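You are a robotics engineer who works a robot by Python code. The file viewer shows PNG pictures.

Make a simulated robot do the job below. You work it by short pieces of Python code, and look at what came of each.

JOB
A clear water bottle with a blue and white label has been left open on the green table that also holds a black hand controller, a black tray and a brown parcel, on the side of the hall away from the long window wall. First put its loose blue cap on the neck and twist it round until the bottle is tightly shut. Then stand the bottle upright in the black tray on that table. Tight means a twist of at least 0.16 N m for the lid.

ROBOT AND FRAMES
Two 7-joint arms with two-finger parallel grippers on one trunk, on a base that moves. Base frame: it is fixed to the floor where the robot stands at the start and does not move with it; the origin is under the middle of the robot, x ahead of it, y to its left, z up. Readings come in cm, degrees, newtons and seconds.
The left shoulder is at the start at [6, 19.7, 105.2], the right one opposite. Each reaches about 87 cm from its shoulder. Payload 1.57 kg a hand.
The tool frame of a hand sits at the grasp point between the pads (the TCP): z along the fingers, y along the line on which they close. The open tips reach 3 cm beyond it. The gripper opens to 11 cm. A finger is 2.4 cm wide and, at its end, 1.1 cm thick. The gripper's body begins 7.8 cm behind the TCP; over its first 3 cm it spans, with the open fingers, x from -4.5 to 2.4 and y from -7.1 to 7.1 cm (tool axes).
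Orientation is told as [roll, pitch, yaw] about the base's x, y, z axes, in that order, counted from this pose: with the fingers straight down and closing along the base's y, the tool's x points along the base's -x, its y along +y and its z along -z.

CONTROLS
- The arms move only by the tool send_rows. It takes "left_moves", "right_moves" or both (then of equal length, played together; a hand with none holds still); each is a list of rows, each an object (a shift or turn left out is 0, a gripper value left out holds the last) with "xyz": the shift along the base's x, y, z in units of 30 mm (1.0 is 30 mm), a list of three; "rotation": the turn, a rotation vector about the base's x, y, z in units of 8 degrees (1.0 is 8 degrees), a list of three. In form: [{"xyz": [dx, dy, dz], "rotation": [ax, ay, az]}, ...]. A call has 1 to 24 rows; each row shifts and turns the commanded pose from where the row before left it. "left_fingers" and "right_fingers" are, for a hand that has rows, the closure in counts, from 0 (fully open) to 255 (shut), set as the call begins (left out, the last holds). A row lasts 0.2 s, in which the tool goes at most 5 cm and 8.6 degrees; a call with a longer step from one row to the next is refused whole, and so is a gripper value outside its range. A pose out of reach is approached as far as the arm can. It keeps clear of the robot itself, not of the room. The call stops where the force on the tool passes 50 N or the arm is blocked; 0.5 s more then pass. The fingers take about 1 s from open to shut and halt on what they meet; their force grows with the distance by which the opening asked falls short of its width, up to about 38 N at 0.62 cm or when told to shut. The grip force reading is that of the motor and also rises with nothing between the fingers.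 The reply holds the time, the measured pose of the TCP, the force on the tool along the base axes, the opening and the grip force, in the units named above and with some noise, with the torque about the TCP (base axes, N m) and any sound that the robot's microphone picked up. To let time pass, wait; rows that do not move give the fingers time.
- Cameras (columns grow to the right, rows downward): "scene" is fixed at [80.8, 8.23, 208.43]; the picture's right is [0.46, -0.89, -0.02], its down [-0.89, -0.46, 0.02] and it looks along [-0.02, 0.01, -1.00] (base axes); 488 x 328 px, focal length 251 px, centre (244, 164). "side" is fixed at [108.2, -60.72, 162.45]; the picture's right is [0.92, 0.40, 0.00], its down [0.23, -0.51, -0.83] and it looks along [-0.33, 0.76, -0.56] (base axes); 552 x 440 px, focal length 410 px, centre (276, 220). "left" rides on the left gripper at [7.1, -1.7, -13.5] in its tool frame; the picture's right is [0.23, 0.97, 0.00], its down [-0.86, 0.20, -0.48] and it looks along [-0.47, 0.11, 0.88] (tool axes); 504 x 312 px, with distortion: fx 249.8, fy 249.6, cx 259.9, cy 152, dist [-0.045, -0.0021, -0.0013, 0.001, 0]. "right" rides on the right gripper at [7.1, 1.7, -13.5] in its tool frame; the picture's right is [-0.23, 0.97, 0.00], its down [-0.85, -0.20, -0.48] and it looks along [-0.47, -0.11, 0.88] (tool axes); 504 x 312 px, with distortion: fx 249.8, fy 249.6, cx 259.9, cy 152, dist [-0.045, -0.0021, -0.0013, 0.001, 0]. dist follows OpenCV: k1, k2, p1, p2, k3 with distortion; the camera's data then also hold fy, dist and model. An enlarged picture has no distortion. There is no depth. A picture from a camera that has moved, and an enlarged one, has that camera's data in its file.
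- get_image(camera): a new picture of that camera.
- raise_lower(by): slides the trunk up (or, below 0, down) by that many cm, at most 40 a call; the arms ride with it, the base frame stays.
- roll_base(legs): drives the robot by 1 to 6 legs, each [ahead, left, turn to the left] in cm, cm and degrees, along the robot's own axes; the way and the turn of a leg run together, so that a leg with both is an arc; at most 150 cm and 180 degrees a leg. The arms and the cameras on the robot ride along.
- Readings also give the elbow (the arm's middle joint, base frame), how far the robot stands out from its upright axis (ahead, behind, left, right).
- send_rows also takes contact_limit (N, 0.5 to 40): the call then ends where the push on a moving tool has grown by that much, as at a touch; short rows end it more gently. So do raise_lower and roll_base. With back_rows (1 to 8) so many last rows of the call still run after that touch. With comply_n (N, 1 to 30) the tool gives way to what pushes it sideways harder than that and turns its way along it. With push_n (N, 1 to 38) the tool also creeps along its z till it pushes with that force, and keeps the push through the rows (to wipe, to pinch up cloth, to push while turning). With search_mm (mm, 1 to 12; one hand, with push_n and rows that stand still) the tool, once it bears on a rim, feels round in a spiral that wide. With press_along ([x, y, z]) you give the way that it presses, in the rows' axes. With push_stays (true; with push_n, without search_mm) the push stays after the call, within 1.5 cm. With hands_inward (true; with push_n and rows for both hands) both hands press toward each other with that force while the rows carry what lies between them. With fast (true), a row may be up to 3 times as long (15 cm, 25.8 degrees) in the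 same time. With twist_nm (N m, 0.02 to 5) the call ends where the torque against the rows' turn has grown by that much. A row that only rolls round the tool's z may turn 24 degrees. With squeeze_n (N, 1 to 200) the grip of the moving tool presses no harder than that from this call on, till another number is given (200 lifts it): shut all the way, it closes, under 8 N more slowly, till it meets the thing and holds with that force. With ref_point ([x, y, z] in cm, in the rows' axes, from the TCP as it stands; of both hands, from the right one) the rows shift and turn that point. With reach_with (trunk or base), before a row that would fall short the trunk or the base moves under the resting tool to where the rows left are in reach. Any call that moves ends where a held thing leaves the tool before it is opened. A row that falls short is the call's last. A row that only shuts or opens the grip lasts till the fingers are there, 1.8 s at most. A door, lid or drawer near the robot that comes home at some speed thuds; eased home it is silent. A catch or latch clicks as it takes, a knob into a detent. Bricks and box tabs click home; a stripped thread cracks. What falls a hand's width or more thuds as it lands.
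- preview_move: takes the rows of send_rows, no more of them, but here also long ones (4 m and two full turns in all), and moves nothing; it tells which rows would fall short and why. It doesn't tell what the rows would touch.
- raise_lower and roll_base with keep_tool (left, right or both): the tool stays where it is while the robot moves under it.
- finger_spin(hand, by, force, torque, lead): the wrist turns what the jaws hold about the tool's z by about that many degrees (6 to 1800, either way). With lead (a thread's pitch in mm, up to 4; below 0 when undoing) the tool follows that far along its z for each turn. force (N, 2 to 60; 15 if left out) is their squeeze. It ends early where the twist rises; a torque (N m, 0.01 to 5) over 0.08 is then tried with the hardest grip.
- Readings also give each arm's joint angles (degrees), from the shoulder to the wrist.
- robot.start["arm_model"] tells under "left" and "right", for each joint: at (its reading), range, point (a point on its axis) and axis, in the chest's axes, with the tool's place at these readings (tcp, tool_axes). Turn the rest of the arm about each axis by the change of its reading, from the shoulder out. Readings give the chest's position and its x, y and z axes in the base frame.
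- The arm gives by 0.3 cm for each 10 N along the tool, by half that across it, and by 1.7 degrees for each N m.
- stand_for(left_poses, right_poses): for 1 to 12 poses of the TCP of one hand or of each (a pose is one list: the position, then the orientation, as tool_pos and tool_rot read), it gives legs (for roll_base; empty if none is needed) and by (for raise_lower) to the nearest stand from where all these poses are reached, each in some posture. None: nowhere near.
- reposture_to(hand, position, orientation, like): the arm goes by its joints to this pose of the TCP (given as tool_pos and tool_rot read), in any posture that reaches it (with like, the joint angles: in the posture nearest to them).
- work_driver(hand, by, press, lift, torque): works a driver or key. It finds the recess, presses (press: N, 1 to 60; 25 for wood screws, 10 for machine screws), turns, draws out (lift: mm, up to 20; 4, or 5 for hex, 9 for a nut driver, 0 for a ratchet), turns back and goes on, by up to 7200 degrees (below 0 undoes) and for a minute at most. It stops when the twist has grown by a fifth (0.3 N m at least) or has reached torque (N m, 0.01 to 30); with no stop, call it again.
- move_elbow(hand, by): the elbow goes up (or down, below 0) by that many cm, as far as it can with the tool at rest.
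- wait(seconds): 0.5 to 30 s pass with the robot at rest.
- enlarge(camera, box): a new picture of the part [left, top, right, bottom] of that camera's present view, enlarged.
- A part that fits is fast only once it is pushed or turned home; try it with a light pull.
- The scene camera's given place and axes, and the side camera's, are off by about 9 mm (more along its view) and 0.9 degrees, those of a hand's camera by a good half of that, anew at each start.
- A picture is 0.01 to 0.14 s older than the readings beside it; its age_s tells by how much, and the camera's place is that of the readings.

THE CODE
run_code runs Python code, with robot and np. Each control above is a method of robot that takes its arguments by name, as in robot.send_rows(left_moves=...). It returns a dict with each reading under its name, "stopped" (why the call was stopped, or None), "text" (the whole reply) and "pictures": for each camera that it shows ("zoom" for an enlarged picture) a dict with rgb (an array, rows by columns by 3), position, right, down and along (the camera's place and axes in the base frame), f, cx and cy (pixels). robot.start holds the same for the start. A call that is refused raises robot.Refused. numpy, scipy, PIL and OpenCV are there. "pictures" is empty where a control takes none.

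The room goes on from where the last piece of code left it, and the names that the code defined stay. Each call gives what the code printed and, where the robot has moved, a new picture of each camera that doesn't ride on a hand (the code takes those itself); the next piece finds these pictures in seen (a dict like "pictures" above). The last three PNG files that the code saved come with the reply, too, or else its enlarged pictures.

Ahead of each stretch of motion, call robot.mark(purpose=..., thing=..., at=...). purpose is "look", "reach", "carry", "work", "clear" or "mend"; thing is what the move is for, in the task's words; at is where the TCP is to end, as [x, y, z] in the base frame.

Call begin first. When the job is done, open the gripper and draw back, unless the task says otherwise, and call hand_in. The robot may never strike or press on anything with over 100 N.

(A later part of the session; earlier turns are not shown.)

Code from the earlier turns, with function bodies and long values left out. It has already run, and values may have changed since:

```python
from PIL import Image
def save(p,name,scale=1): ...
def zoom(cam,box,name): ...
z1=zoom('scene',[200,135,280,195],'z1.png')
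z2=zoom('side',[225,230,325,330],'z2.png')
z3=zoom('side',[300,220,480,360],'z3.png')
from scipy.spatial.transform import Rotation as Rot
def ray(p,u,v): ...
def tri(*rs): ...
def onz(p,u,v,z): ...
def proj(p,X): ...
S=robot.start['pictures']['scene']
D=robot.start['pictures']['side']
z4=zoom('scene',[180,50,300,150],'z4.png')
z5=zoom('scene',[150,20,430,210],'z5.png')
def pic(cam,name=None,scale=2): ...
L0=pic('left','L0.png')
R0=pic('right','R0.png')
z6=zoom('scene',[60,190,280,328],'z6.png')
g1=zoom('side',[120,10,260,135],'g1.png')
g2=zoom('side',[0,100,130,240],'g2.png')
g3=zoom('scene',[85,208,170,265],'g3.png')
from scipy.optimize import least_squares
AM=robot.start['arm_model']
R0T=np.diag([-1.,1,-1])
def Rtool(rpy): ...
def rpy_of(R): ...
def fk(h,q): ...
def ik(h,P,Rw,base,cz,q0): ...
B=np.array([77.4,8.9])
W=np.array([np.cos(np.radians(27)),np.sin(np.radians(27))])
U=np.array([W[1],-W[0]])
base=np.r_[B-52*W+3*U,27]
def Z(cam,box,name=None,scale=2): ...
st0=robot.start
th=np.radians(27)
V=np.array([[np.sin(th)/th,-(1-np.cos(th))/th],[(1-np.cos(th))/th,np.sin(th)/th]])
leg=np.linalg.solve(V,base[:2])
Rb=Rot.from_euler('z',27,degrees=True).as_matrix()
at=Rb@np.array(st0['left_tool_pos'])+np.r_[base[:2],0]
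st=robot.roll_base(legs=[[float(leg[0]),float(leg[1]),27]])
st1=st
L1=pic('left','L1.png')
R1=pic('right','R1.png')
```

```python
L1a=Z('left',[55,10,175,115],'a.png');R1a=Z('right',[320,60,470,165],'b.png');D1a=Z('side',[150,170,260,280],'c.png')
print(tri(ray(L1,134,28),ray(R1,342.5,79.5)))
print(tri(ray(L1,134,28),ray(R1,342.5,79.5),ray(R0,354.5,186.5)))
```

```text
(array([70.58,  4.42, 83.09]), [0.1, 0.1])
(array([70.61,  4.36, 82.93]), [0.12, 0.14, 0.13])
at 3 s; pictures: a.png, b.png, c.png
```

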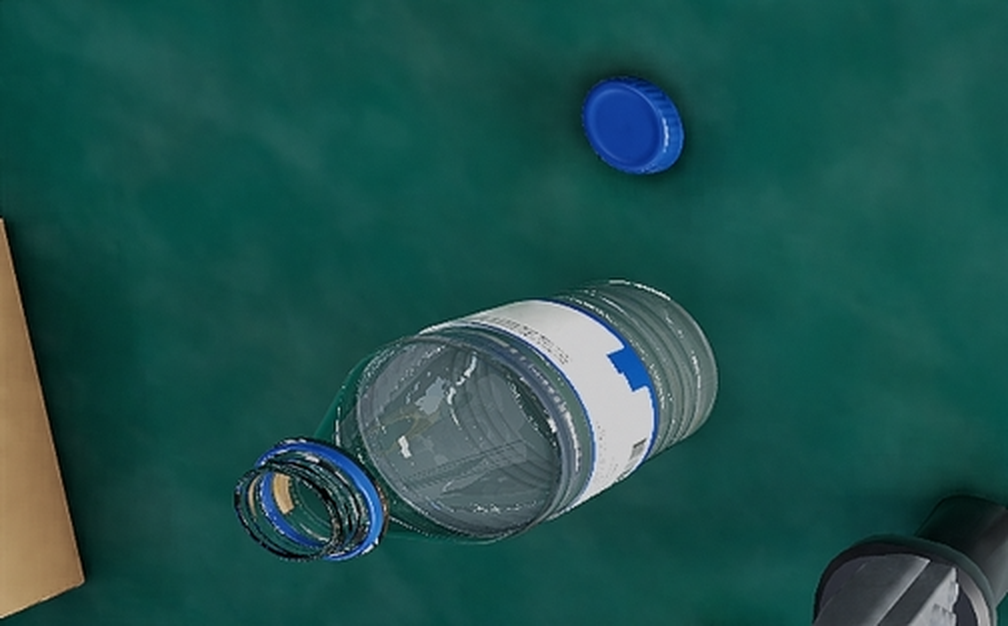

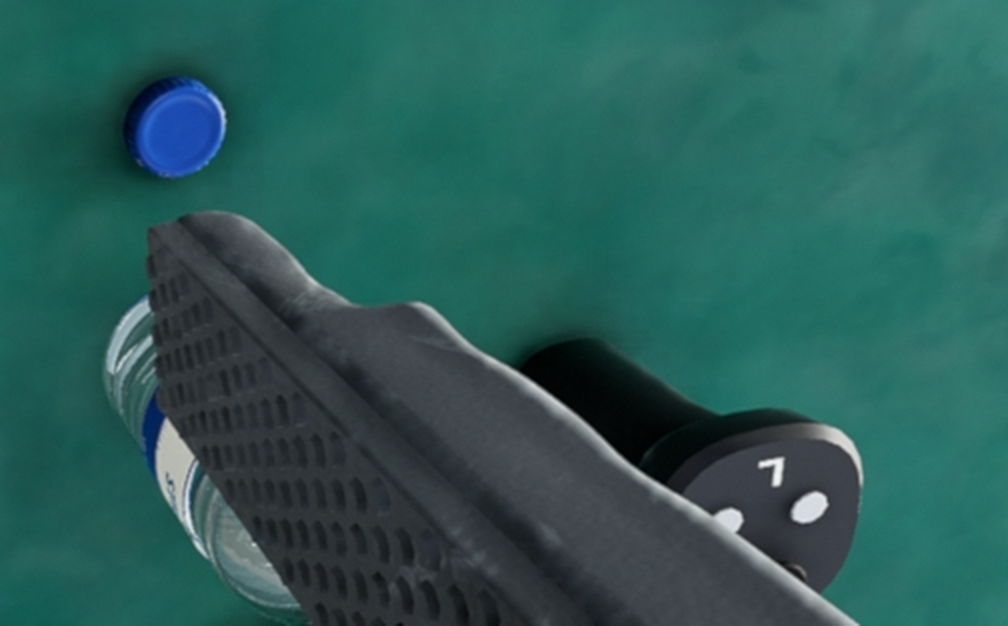

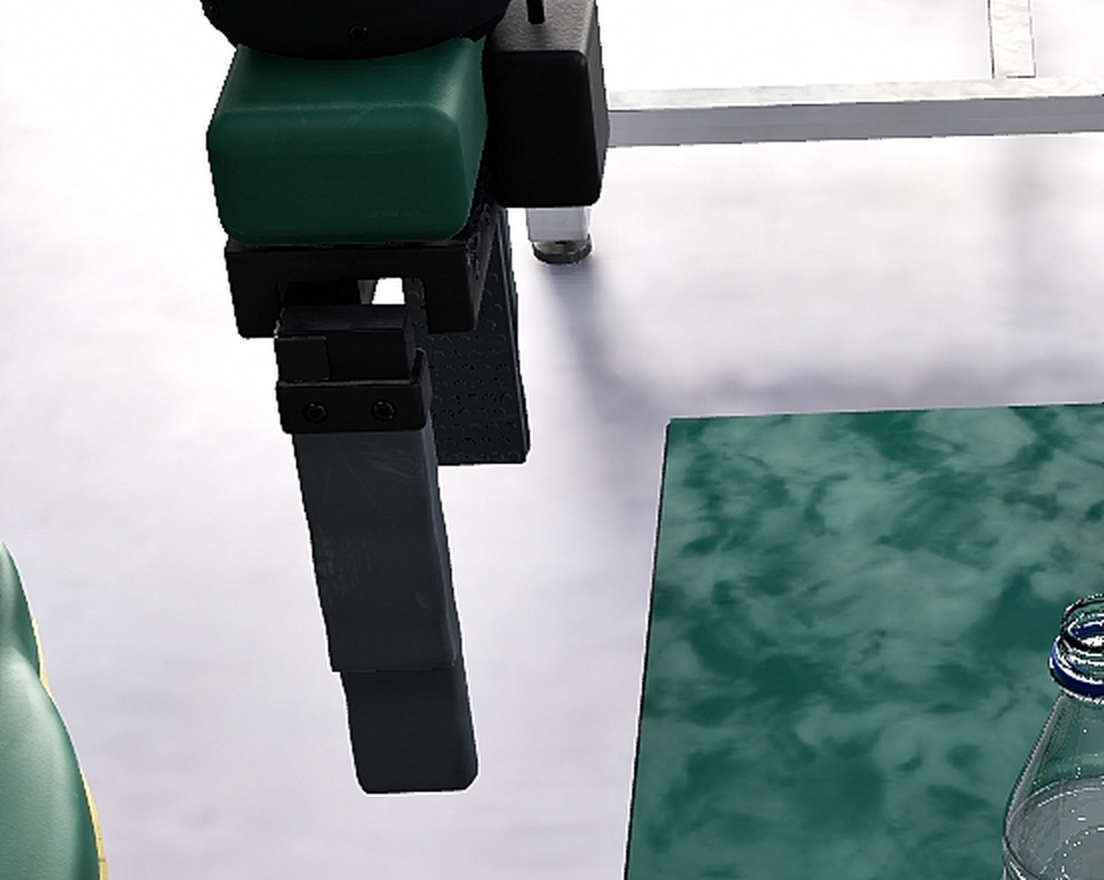

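```python
for p in (S,z1,z4,z5,z6,g3): p['cam']='scene'
for p in (D,z2,z3,g1,g2): p['cam']='side'
for p in (L0,L1): p['cam']='left'
for p in (R0,R1): p['cam']='right'
def pic(cam,name=None,scale=2):
    r=robot.get_image(camera=cam);p=r['pictures'][cam];p['cam']=cam
    if name: save(p,name,scale)
    return p
def TP(st,h,x): return np.array(st[h+'_tool_pos'])+Rtool(st[h+'_tool_rot'])@np.array(x,float)
OBS=[]
def ob(p,u,v,lm,sig=1.,s=1): OBS.append((p,u/s,v/s,lm,sig))
ob(z1,268.5,257.5,'cap');ob(z2,127,353,'cap');ob(L1a,624,126,'cap',2,2);ob(R1a,181,131,'cap',2,2);ob(R0,354.5,186.5,'cap',1)
ob(z1,267,166,'neck',1.5);ob(z2,272,76,'neck',1.5);ob(L1a,283,511,'neck',2,2)
ob(z1,89,119,'btn1');ob(z2,320,51,'btn1');ob(R1a,809,508,'btn1',2,2)
ob(z1,118,119,'btn2');ob(z2,323,74,'btn2')
ob(z5,19,306,'tc1');ob(D1a,668,419,'tc1',1.5,2);ob(L1,685,70,'tc1',.8,2);ob(L0,599,137,'tc1',.8,2)
ob(z5,17,24,'tc2');ob(D,452,214,'tc2')
ob(z4,108,214,'tr1',1.5);ob(z3,150,79,'tr1',1.5);ob(L1,434,362,'tr1',1,2)
for n,a,b in [('tr2',(235,296),(53,217)),('tr3',(355,113),(446,364)),('tr4',(228,30),(495,187))]: ob(z4,*a,n,1.5);ob(z3,*b,n,1.5)
ob(z5,258,253,'pc');ob(D,280,350.5,'pc');ob(R1,457,352,'pc',1,2)
ob(g1,620,712,TP(st0,'left',[0,5.5,3]),2,2);ob(g1,452,811,TP(st0,'left',[0,-6.6,3]),2,2)
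ob(g2,472,581,TP(st0,'right',[0,5.5,3]),2,2);ob(g2,175,757,TP(st0,'right',[0,-6.6,3]),2,2)
ob(D1a,417,792,TP(st1,'right',[0,-6.6,3]),2.5,2)
ob(g3,486,112,TP(st0,'left',[-1.15,5.5,2.95]),2,2);ob(g3,822,285,TP(st0,'left',[-1.15,-5.5,2.95]),2,2)
for u,v,x in [(381,208,(1.15,-5.5,2.95)),(675,272,(1.15,5.5,2.95)),(655,322,(-1.15,5.5,2.95)),(378,262,(-1.15,-5.5,2.95))]: ob(L1,u,v,TP(st1,'left',x),1.5,2)
for u,v,x in [(357,263,(1.15,-5.5,2.95)),(675,193,(1.15,5.5,2.95)),(677,250,(-1.15,5.5,2.95)),(378,316,(-1.15,-5.5,2.95))]: ob(R1,u,v,TP(st1,'right',x),1.5,2)
CAMS=['scene','side','left','right'];CORR={c:np.zeros(6) for c in CAMS};LM={}
def cor(p,c=None):
    c=CORR[p['cam']] if c is None else c
    A=np.array([p['right'],p['down'],p['along']]).T;q=dict(p)
    A2=A@Rot.from_rotvec(np.radians(c[3:])).as_matrix()
    q['position']=np.array(p['position'])+A@c[:3];q['right'],q['down'],q['along']=A2.T
    return q
def BA(verbose=True):
    names=sorted({o[3] for o in OBS if isinstance(o[3],str)})
    for n in names:
        if n not in LM: LM[n]=tri(*[ray(o[0],o[1],o[2]) for o in OBS if isinstance(o[3],str) and o[3]==n])[0]
    x0=np.r_[np.concatenate([CORR[c] for c in CAMS]),np.concatenate([LM[n] for n in names])]
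    sg=np.r_[[.6,.6,1,.6,.6,.6]*2,[.33,.33,.5,.35,.35,.35]*2]
    def f(x):
        r=[]
        for p,u,v,lm,s in OBS:
            i=CAMS.index(p['cam']);X=x[24+3*names.index(lm):27+3*names.index(lm)] if isinstance(lm,str) else lm
            r.append((proj(cor(p,x[6*i:6*i+6]),X)-[u,v])/s)
        return np.r_[np.concatenate(r),x[:24]/sg]
    s=least_squares(f,x0);C=np.sqrt(np.diag(np.linalg.inv(s.jac.T@s.jac)))
    for i,c in enumerate(CAMS): CORR[c]=s.x[6*i:6*i+6];print(c,CORR[c])
    for i,n in enumerate(names): LM[n]=s.x[24+3*i:27+3*i];print(n,LM[n],'+-',C[24+3*i:27+3*i])
    r=s.fun[:2*len(OBS)].reshape(-1,2);print('rms',r.std())
    for k,(o,e) in enumerate(zip(OBS,r)):
        if np.abs(e).max()>1.5: print('  big',k,o[0]['cam'],o[3],e)
BA()
```

```text
scene [ 0.33  0.55 -0.02  0.26  0.43 -0.09]
side [ 0.47  0.38 -0.33  0.19  0.05  0.19]
left [-0.22 -0.21 -0.76 -0.32 -0.09  0.19]
right [-0.02 -0.02  0.54 -0.03  0.31 -0.18]
btn1 [74.76 22.92 94.48] +- [0.12 0.14 0.19]
btn2 [75.82 20.8  94.46] +- [0.12 0.15 0.19]
cap [70.42  4.13 83.94] +- [0.13 0.12 0.19]
neck [ 78.14   7.98 104.08] +- [0.11 0.12 0.14]
pc [ 88.62 -13.32  97.29] +- [0.18 0.16 0.27]
tc1 [43.98 38.47 82.83] +- [0.17 0.19 0.29]
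tc2 [116.81  76.29  82.45] +- [0.36 0.67 0.75]
tr1 [89.18 38.78 86.81] +- [0.19 0.25 0.32]
tr2 [86.83 16.46 86.87] +- [0.18 0.27 0.35]
tr3 [119.07  13.16  86.79] +- [0.24 0.31 0.4 ]
tr4 [121.29  35.26  87.11] +- [0.26 0.37 0.42]
rms 0.5840891799267043
  big 4 right cap [0.22 2.54]
  big 44 right [ 69.31  -6.93 116.66] [0.02 1.71]
at 3 s; pictures: none, as the robot has not moved
```

```python
from scipy.interpolate import PchipInterpolator
def pose(st,h): return np.array(st[h+'_tool_pos'],float),Rtool(st[h+'_tool_rot'])
def torows(Ps,Rs):
    return [{'xyz':((Ps[i+1]-Ps[i])/3).tolist(),'rotation':(np.degrees(Rot.from_matrix(Rs[i+1]@Rs[i].T).as_rotvec())/8).tolist()} for i in range(len(Ps)-1)]
def path(st,h,wps,n,ease=0.25):
    P0,R0_=pose(st,h);Ps=[P0];rv=[np.zeros(3)]
    for P,r in wps:
        Ps.append(np.array(P,float));rv.append(rv[-1] if r is None else Rot.from_matrix(Rtool(r)@R0_.T).as_rotvec())
    X=np.c_[np.array(Ps),np.array(rv)]
    d=[max(np.linalg.norm(X[i+1,:3]-X[i,:3])/5,np.degrees(np.linalg.norm(X[i+1,3:]-X[i,3:]))/8.6,1e-3) for i in range(len(X)-1)]
    s=np.r_[0,np.cumsum(d)];s/=s[-1]
    t=(np.arange(n)+.5)/n;v=np.minimum(1,np.minimum(t,1-t)/ease) if ease else np.ones(n);u=np.r_[0,np.cumsum(v)];u/=u[-1]
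    Y=PchipInterpolator(s,X)(u)
    rows=torows(Y[:,:3],[Rot.from_rotvec(y[3:]).as_matrix()@R0_ for y in Y])
    print(h,'max step',round(max(np.linalg.norm(r['xyz'])*3 for r in rows),2),round(max(np.linalg.norm(r['rotation'])*8 for r in rows),2))
    return rows
def longrows(st,h,wps):
    P0,R0_=pose(st,h);return torows([P0]+[np.array(w[0],float) for w in wps],[R0_]+[Rtool(w[1]) for w in wps])
wr=[([79,-19,108],[0,-50,70]),([76.3,-2,97],[0,-65,80]),([78.1,8,92.5],[0,-65,80]),([79,9,100],[0,-65,80]),([98,25.5,100],[0,-65,70]),([98,25.5,92.5],[0,-65,70]),([94,15,99],[0,-65,70])]
print(robot.preview_move(right_moves=longrows(st,'right',wr))['text'])
wl=[([69,3.4,108],[0,0,27]),([70.4,4.1,85.7],[0,0,27])]
print(robot.preview_move(left_moves=longrows(st,'left',wl),right_moves=longrows(st,'right',[wr[0],wr[0]]))['text'])
base=np.array([33.1,-17.9,27]);q=np.array(st['right_joint angles']);P,R=pose(st,'right')
for w in wr:
    P1,R1_=np.array(w[0]),Rtool(w[1]);rv=Rot.from_matrix(R1_@R.T).as_rotvec()
    for t in np.linspace(0,1,8)[1:]: q,e,pts=ik('right',P+t*(P1-P),Rot.from_rotvec(t*rv).as_matrix()@R,base,105,q)
    P,R=P1,R1_;print(w,q.round(0),round(e,2),pts[3].round(0))
```

```text
right hand would fall short: row 1, 2 (row 1: joint 2 at its end (1 is at the shoulder); short by 9.7 cm and 41.0 degrees; another posture of the arm reaches the last pose; with reach_with the robot looks for a place from which the rows are in reach)
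right hand would fall short: row 1, 2 (row 1: joint 2 at its end (1 is at the shoulder); short by 9.7 cm and 41.0 degrees; another posture of the arm reaches the last pose; with reach_with the robot looks for a place from which the rows are in reach)
([79, -19, 108], [0, -50, 70]) [  19.  -12.  -14.  132.   55.   60. -106.] 0.0 [ 44. -34. 136.]
([76.3, -2, 97], [0, -65, 80]) [   5.   15.   -2.  142.  108.   56. -155.] 0.0 [ 58. -29. 134.]
([78.1, 8, 92.5], [0, -65, 80]) [  -5.   30.    4.  129.  125.   50. -162.] 0.0 [ 63. -23. 130.]
([79, 9, 100], [0, -65, 80]) [  -4.   19.    5.  125.  114.   42. -145.] 0.0 [ 59. -26. 133.]
([98, 25.5, 100], [0, -65, 70]) [-16.  56.  -3.  59.  85.  28. -95.] 0.0 [ 68. -14. 120.]
([98, 25.5, 92.5], [0, -65, 70]) [ -13.   63.    2.   59.   97.   25. -113.] 0.0 [ 70. -14. 116.]
([94, 15, 99], [0, -65, 70]) [  -6.   39.    3.   93.  108.   32. -129.] 0.0 [ 66. -21. 127.]
at 3 s; pictures: scene, side
```

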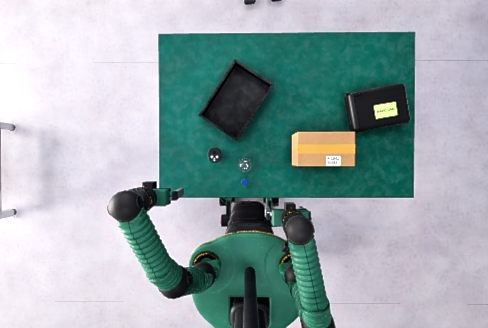

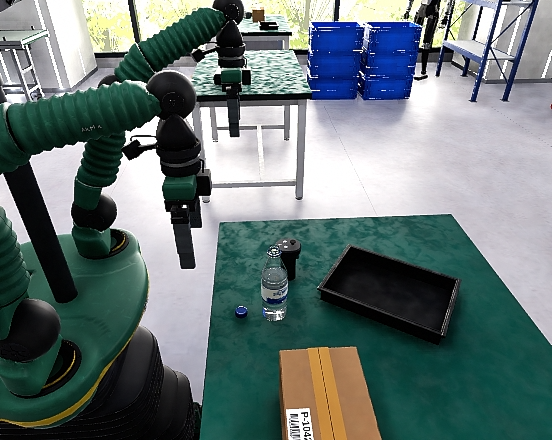

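```python
for w0 in [([84,-14,108],[0,-30,55]),([84,-14,108],[0,-45,70]),([82,-12,107],[0,-35,60]),([86,-16,108],[0,-45,75])]:
    for az,pt in [(80,-65),(80,-60),(70,-60)]:
        d=np.array([np.cos(np.radians(az)),np.sin(np.radians(az)),0]);G=np.array([78.1,8,92.5])
        wr=[w0,(G-9*d+[0,0,4.5],[0,pt,az]),(G,[0,pt,az]),([79,9,100],[0,pt,az]),([98,25.5,100],[0,pt,66]),([98,25.5,92.5],[0,pt,66]),([94,15,99],[0,pt,66])]
        print(w0,az,pt,robot.preview_move(right_moves=longrows(st,'right',wr))['text'])
```

```text
([84, -14, 108], [0, -30, 55]) 80 -65 every row is in reach
([84, -14, 108], [0, -30, 55]) 80 -60 every row is in reach
([84, -14, 108], [0, -30, 55]) 70 -60 every row is in reach
([84, -14, 108], [0, -45, 70]) 80 -65 every row is in reach
([84, -14, 108], [0, -45, 70]) 80 -60 every row is in reach
([84, -14, 108], [0, -45, 70]) 70 -60 every row is in reach
([82, -12, 107], [0, -35, 60]) 80 -65 every row is in reach
([82, -12, 107], [0, -35, 60]) 80 -60 every row is in reach
([82, -12, 107], [0, -35, 60]) 70 -60 every row is in reach
([86, -16, 108], [0, -45, 75]) 80 -65 every row is in reach
([86, -16, 108], [0, -45, 75]) 80 -60 every row is in reach
([86, -16, 108], [0, -45, 75]) 70 -60 every row is in reach
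at 3 s; pictures: scene, side
```

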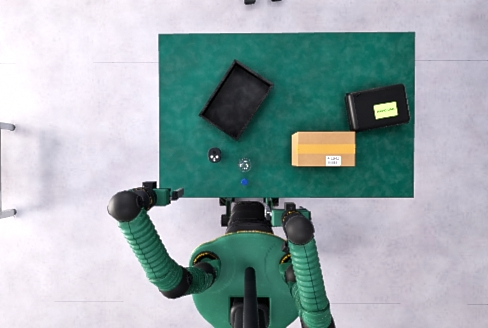

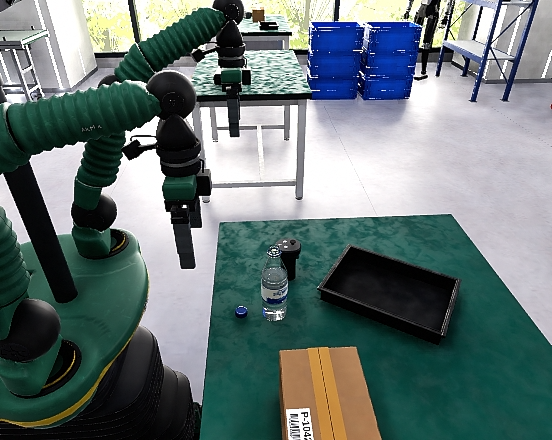

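```python
def show(st,hs=('left','right')):
    print('t',st['t'],'stopped',st['stopped'])
    for l in st['text'].split('\n'):
        if any(l.startswith(h+'_') for h in hs) or not l.startswith(('left_','right_','t:','trunk travel','stands','chest axes','robot x')): print(' ',l)
n=14
lr=path(st,'left',[([68.3,7.3,107],[0,0,27]),([70.35,4.1,96],[0,0,27])],n)
rr=path(st,'right',[([82,-14,108],[0,-38,63])],n)
pv=robot.preview_move(left_moves=lr,right_moves=rr)['text'];print(pv)
if 'every row' in pv:
    robot.mark(purpose='reach',thing='blue cap',at=[70.4,4.1,85.7])
    st=robot.send_rows(left_moves=lr,right_moves=rr,left_fingers=135);show(st);st2=st
    L2=pic('left','L.png');R2=pic('right','R.png')
```

```text
left max step 4.28 0.02
right max step 1.54 4.92
every row is in reach
t 7.0 stopped None
  left_tool_pos: [70.0, 4.03, 96.06]
  left_tool_rot: [0.0, 0.1, 27.0]
  left_force: [-0.9, 0.2, 0.1]
  left_torque: [0.0, 0.0, 0.03]
  left_gripper_width: 5.21
  left_grip_force: 0.0
  left_joint angles: [-12.3, 17.4, 14.3, 105.1, -4.9, 58.1, 28.5]
  left_elbow: [41.97, 4.61, 133.77]
  right_tool_pos: [82.07, -14.04, 108.3]
  right_tool_rot: [-0.1, -38.0, 63.2]
  right_force: [0.0, -0.7, -0.6]
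  right_torque: [0.02, 0.0, 0.0]
  right_gripper_width: 11.03
  right_grip_force: 0.1
  right_joint angles: [-5.0, -10.3, -18.3, 122.8, 35.5, 46.5, -70.3]
  right_elbow: [46.01, -35.19, 136.58]
  left joints allow a turn about the tool's z of: [250.0, -140.0]
  right joints allow a turn about the tool's z of: [250.0, -110.0]
  chest position: [33.15, -18.03, 105.12]
at 7 s; pictures: scene, side, L.png, R.png
```

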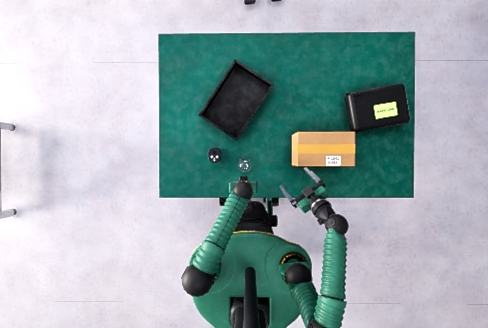

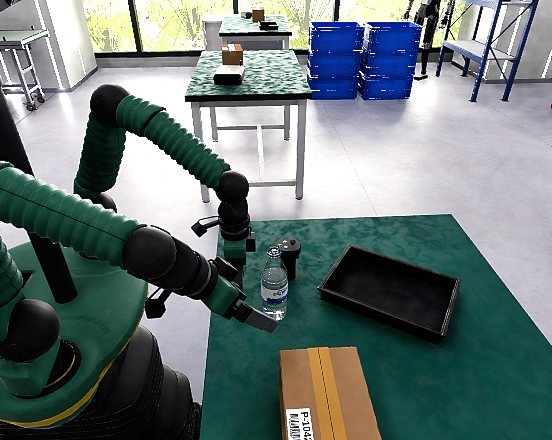

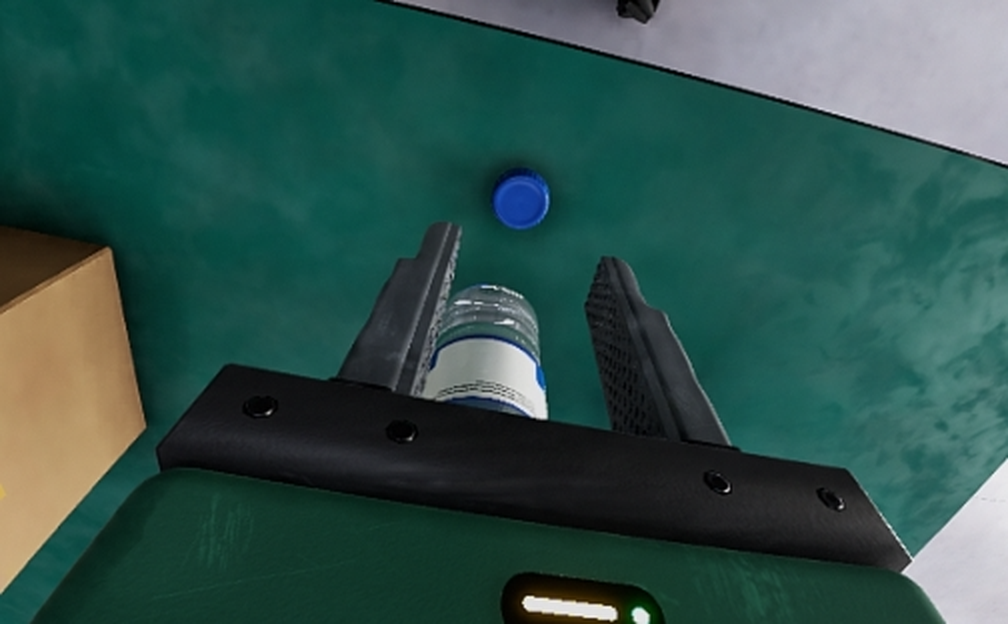

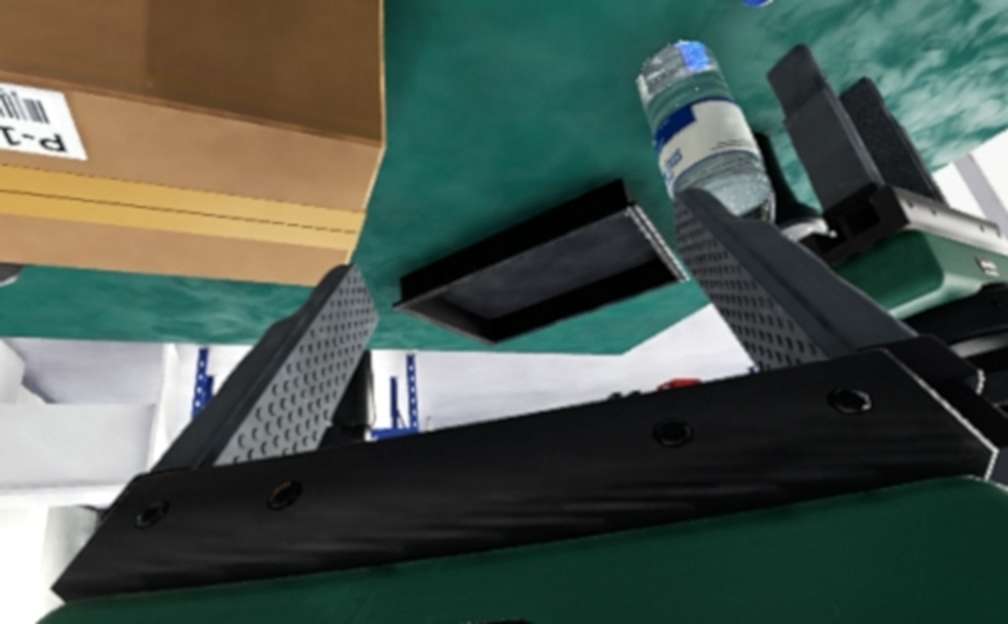

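```python
L2a=Z('left',[195,75,335,170],'a.png');R2a=Z('right',[300,0,470,110],'b.png');D2a=Z('side',[205,205,305,300],'c.png')
S2a=Z('scene',[205,145,285,200])
```

```text
at 7 s; pictures: a.png, b.png, c.png
```

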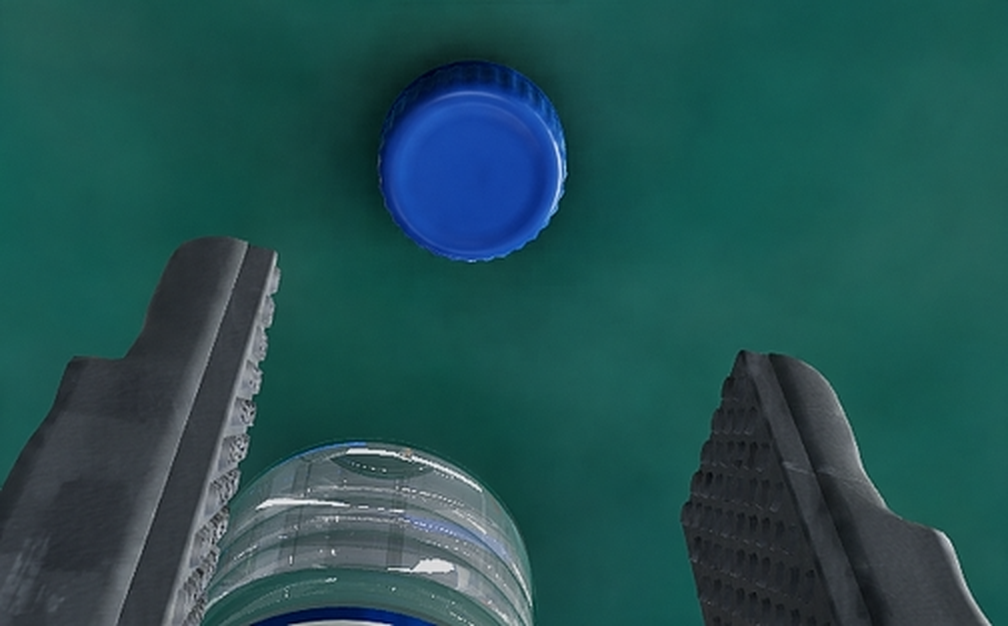

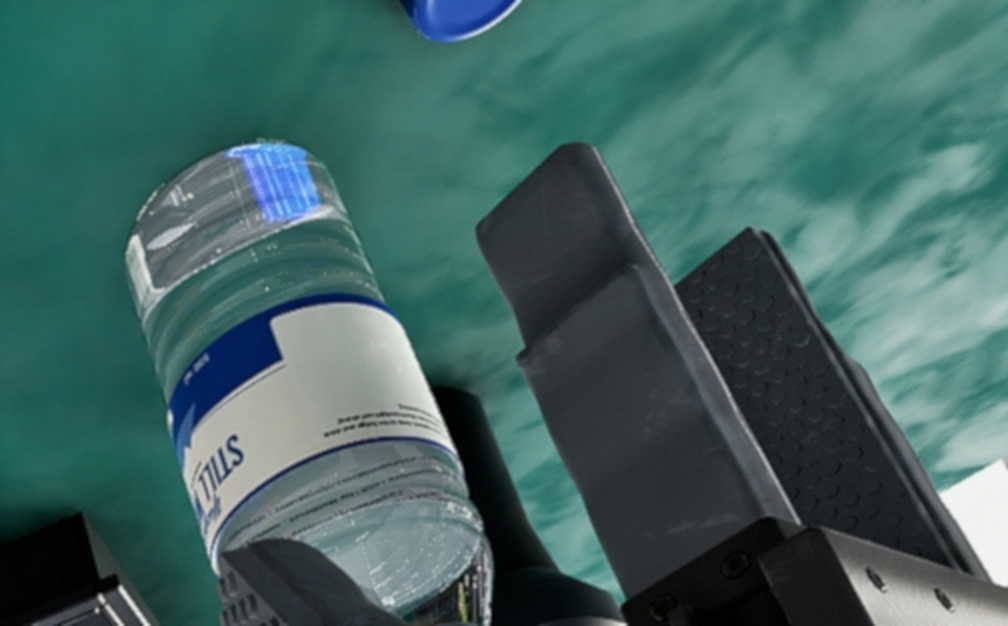

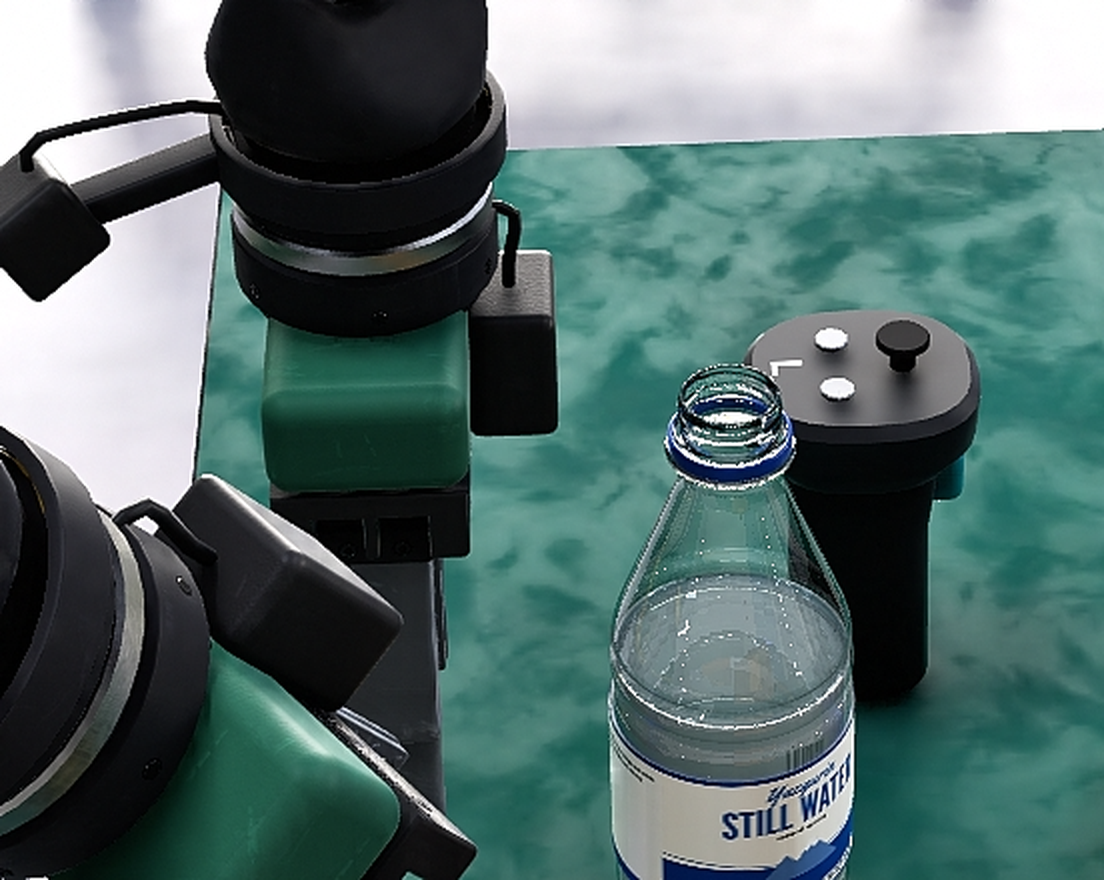

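```python
ob(L2a,470,176,'cap',1.5,2)
for u,v,x in [(279,252,(1.15,-2.62,2.97)),(740,350,(1.15,2.62,2.97)),(682,520,(-1.15,2.6,2.95))]: ob(L2a,u,v,TP(st2,'left',x),3,2)
ob(R2a,752,228,TP(st2,'left',[1.15,2.62,2.97]),2,2);ob(R2a,520,187,TP(st2,'left',[0,-3.55,2.95]),3,2)
ob(L2,108,247,'pc',1.5,2);ob(R2,384,148,'pc',1.5,2)
ob(L2,146,427,'pc2',1.5,2);ob(z5,258,193,'pc2');ob(D,356,347,'pc2')
ob(R2,690,279,'tr1',1,2);ob(R2,634,203,'tr2',1,2);ob(R2,394,305,'tr3',1,2);ob(R2,492,344,'tr4',1,2);ob(R2,622,354,'tc2',1,2)
ob(D2a,729,395,'neck',1.5,2);ob(D2a,831,339,'btn1',1,2)
BA()
print(L2a['position'],L2['position'],TP(st2,'left',[7.1,-1.7,-13.5]))
def overlay(p,circles,name,scale=2):
    from PIL import ImageDraw
    im=Image.fromarray(p['rgb'].astype('uint8'));im=im.resize((im.width*scale,im.height*scale),Image.LANCZOS);dr=ImageDraw.Draw(im);q=cor(p)
    for c,r in circles:
        for a in np.linspace(0,2*np.pi,48,endpoint=False):
            u,v=proj(q,np.array(c)+r*np.array([np.cos(a),np.sin(a),0]))*scale;dr.ellipse([u-1,v-1,u+1,v+1],fill=(255,0,0))
    im.save(name)
c=LM['cap'];k=LM['neck']
cs=[(c,1.4),(c-[0,0,1.4],1.55),(k,1.25),(np.r_[k[:2],c[2]-1.4+.5],3),(np.r_[k[:2],c[2]+10],3.1)]
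overlay(z2,cs,'a.png');overlay(L1a,cs,'b.png');overlay(L2a,cs,'c.png')
```

```text
scene [ 1.71 -0.12 -0.06  0.1  -0.31 -0.52]
side [ 1.25  0.98 -1.46  0.31 -0.17  0.81]
left [-0.29 -0.34 -3.16 -1.22  0.35 -1.31]
right [0.13 0.05 0.67 1.26 0.02 1.26]
btn1 [74.92 23.31 93.69] +- [0.08 0.13 0.16]
btn2 [75.96 21.16 93.65] +- [0.09 0.13 0.17]
cap [70.57  4.03 83.55] +- [0.07 0.08 0.16]
neck [ 78.88   7.36 104.3 ] +- [0.08 0.1  0.12]
pc [ 88.85 -11.59  91.11] +- [0.14 0.11 0.18]
pc2 [101.53  -4.44  88.59] +- [0.2  0.17 0.24]
tc1 [43.64 38.65 82.5 ] +- [0.16 0.18 0.28]
tc2 [117.52  78.65  79.85] +- [0.32 0.58 0.54]
tr1 [89.54 39.51 86.  ] +- [0.15 0.24 0.26]
tr2 [86.93 17.05 85.61] +- [0.13 0.24 0.26]
tr3 [119.9   14.09  84.46] +- [0.2  0.25 0.3 ]
tr4 [122.2   36.62  84.75] +- [0.22 0.32 0.33]
rms 4.734522099482289
  big 0 scene cap [3.44 2.1 ]
  big 1 side cap [ 1.96 -2.07]
  big 2 left cap [ 9.01 -3.31]
  big 3 right cap [-3.99  4.39]
  big 4 right cap [1.57 5.33]
  big 5 scene neck [7.21 0.46]
  big 7 left neck [ 4.67 -4.91]
  big 8 scene btn1 [ 0.63 -1.53]
  big 10 right btn1 [-0.42 -1.78]
  big 14 side tc1 [-1.75  0.12]
  big 15 left tc1 [-0.22  3.45]
  big 18 side tc2 [-1.57  0.62]
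  big 20 side tr1 [ 0.14 -1.64]
  big 21 left tr1 [ 0.82 -3.86]
  big 28 scene pc [-9.2  -2.96]
  big 29 side pc [3.1  9.79]
  big 30 right pc [12.64 -9.42]
  big 31 side [ 43.22  35.14 123.13] [-1.87  0.62]
  big 32 side [ 43.22  23.04 123.11] [-3.25  1.14]
  big 34 side [ 36.23 -18.5  116.76] [3.19 0.7 ]
  big 35 side [ 73.76 -18.24 116.63] [-1.85 -3.68]
  big 37 scene [ 44.37  24.14 123.16] [-3.12  0.22]
  big 38 left [ 59.79  22.56 123.07] [5.64 0.65]
  big 39 left [ 54.8   32.36 123.09] [-6.2   0.09]
  big 40 left [ 56.85  33.41 123.09] [-6.04 -1.62]
  big 41 left [ 61.84  23.61 123.07] [ 4.24 -0.41]
  big 42 right [ 72.24 -17.78 116.68] [-0.89  3.6 ]
  big 43 right [ 67.26  -7.97 116.66] [-2.44  1.37]
  big 44 right [ 69.31  -6.93 116.66] [-0.58  3.36]
  big 45 right [ 74.29 -16.74 116.68] [0.18 4.22]
  big 46 left cap [ 0.48 -1.78]
  big 47 left [70.16  1.17 93.09] [ 6.   -1.58]
  big 48 left [67.78  5.84 93.09] [-3.62 -1.71]
  big 49 left [69.84  6.87 93.11] [-3.31 -4.57]
  big 52 left pc [-15.32  22.41]
  big 53 right pc [  4.19 -19.84]
  big 54 left pc2 [-1.48 13.75]
  big 55 scene pc2 [-12.25   3.88]
  big 56 side pc2 [-5.06 14.28]
  big 57 right tr1 [-2.    0.45]
  big 58 right tr2 [-1.55 -0.49]
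  big 62 side neck [ 1.52 -2.62]
[ 64.62  -0.64 109.61] [ 64.62  -0.64 109.61] [ 64.47  -0.7  109.57]
at 7 s; pictures: a.png, b.png, c.png
```

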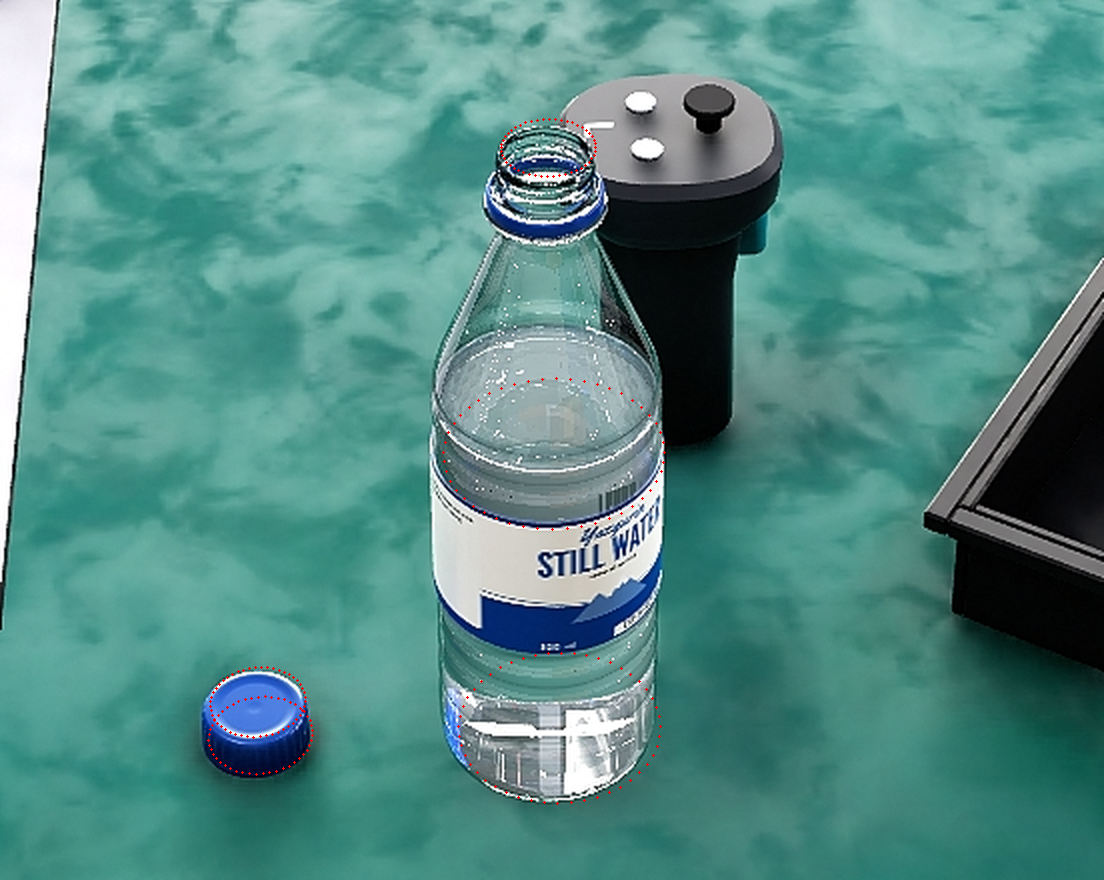

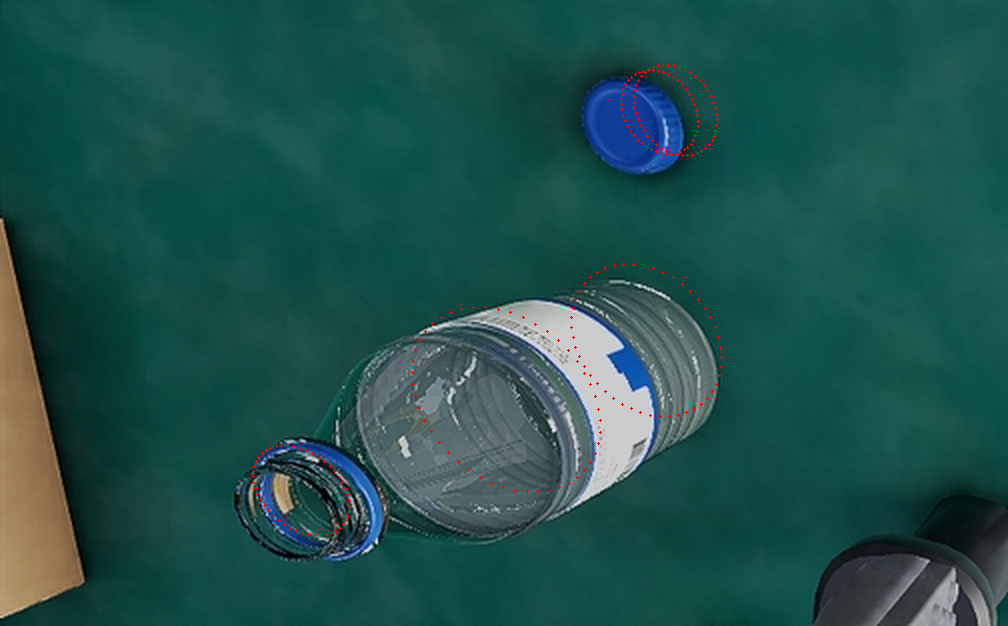

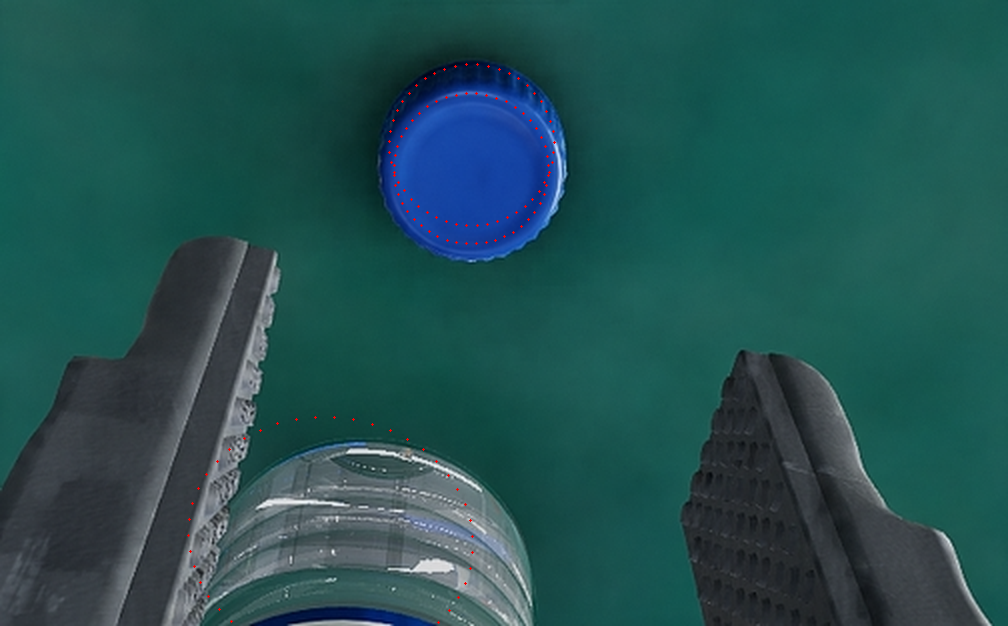

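```python
OBS[52]=OBS[52][:3]+('pb1',1.);OBS[54]=OBS[54][:3]+('pb2',1.)
ob(L1,65,94,'pb1',.8,2);ob(L1,87,217,'pb2',.8,2);ob(R1,473,281,'pb1',.8,2);ob(R1,507,385,'pb2',1,2)
for c in CAMS: CORR[c]=np.zeros(6)
LM.clear();BA()
r=robot.get_image(camera='left');print(r['text'],[k for k in r])
for i in range(4):
    p=pic('left');print(np.round(p['position'],3).tolist(),np.round(p['along'],4).tolist(),np.round(p['right'],4).tolist())
for s_,p in [(st0,L0),(st1,L1),(st2,L2)]:
    P,R=pose(s_,'left');print((R.T@(p['position']-P)).tolist(),(R.T@p['along']).round(4).tolist(),(R.T@p['right']).round(4).tolist())
for s_,p in [(st0,R0),(st1,R1),(st2,R2)]:
    P,R=pose(s_,'right');print((R.T@(p['position']-P)).tolist(),(R.T@p['along']).round(4).tolist(),(R.T@p['right']).round(4).tolist())
c=LM['cap'];k=LM['neck']
cs=[(c,1.4),(c-[0,0,1.4],1.55),(k,1.25),(np.r_[k[:2],c[2]-1.4+.5],3),(np.r_[k[:2],c[2]+10],3.2)]
overlay(z2,cs,'a.png');overlay(L1a,cs,'b.png');overlay(L2a,cs,'c.png')
```

```text
scene [ 0.2   0.38  0.    0.15  0.52 -0.11]
side [ 0.54  0.45 -0.18  0.26 -0.02  0.2 ]
left [ 0.   -0.36 -0.8  -0.36 -0.37 -0.  ]
right [ 0.06  0.03  0.21  0.05  0.12 -0.07]
btn1 [74.72 22.84 94.59] +- [0.08 0.12 0.14]
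btn2 [75.78 20.71 94.58] +- [0.09 0.13 0.16]
cap [70.42  4.01 84.16] +- [0.06 0.07 0.15]
neck [ 78.11   7.9  104.13] +- [0.08 0.1  0.11]
pb1 [ 88.83 -13.28  82.92] +- [0.3  0.16 0.39]
pb2 [101.83  -6.33  83.05] +- [0.43 0.15 0.4 ]
pc [ 88.57 -13.36  97.46] +- [0.14 0.13 0.19]
pc2 [101.91  -6.46  97.19] +- [0.19 0.25 0.38]
tc1 [43.95 38.3  82.99] +- [0.15 0.16 0.26]
tc2 [116.59  76.01  82.62] +- [0.3  0.53 0.5 ]
tr1 [89.06 38.6  87.09] +- [0.15 0.22 0.24]
tr2 [86.78 16.35 87.04] +- [0.13 0.23 0.24]
tr3 [118.92  13.14  86.85] +- [0.19 0.24 0.27]
tr4 [121.13  35.21  87.13] +- [0.21 0.3  0.3 ]
rms 0.7276059377537619
  big 4 right cap [0.23 3.03]
  big 10 right btn1 [-0.68 -1.57]
  big 21 left tr1 [-0.28  1.51]
  big 41 left [ 61.84  23.61 123.07] [-1.62  2.02]
  big 43 right [ 67.26  -7.97 116.66] [-2.38  0.1 ]
  big 44 right [ 69.31  -6.93 116.66] [-1.15  1.64]
  big 45 right [ 74.29 -16.74 116.68] [ 1.51 -0.33]
  big 51 right [71.61  0.86 93.11] [1.84 0.19]
taken ['stopped', 'text', 'taken', 'pictures']
[64.62, -0.64, 109.61] [0.3661, 0.306, -0.8788] [-0.6424, 0.7664, -0.0007]
[64.62, -0.64, 109.61] [0.3661, 0.306, -0.8788] [-0.6424, 0.7664, -0.0007]
[64.62, -0.64, 109.61] [0.3661, 0.306, -0.8788] [-0.6424, 0.7664, -0.0007]
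[64.62, -0.64, 109.61] [0.3661, 0.306, -0.8788] [-0.6424, 0.7664, -0.0007]
[7.036497127202822, -1.636483881683602, -13.475178243120068] [-0.4657, 0.1075, 0.8785] [0.2275, 0.9738, 0.0015]
[7.069592003273615, -1.6043562650721752, -13.492820679234335] [-0.4653, 0.1067, 0.8787] [0.2257, 0.9742, 0.0013]
[6.937389403033144, -1.7185315793609182, -13.53791259690439] [-0.4667, 0.1064, 0.878] [0.2244, 0.9745, 0.0011]
[7.243568389537225, 1.5264402822611371, -13.50006285358655] [-0.4666, -0.1071, 0.878] [-0.2261, 0.9741, -0.0013]
[7.008423631155319, 1.6806550943256267, -13.660742902938356] [-0.4664, -0.1094, 0.8778] [-0.2269, 0.9739, 0.0007]
[7.159286674771537, 1.784496898666704, -13.413734943224712] [-0.4669, -0.1089, 0.8776] [-0.2274, 0.9738, -0.0]
at 7 s; pictures: a.png, b.png, c.png
```

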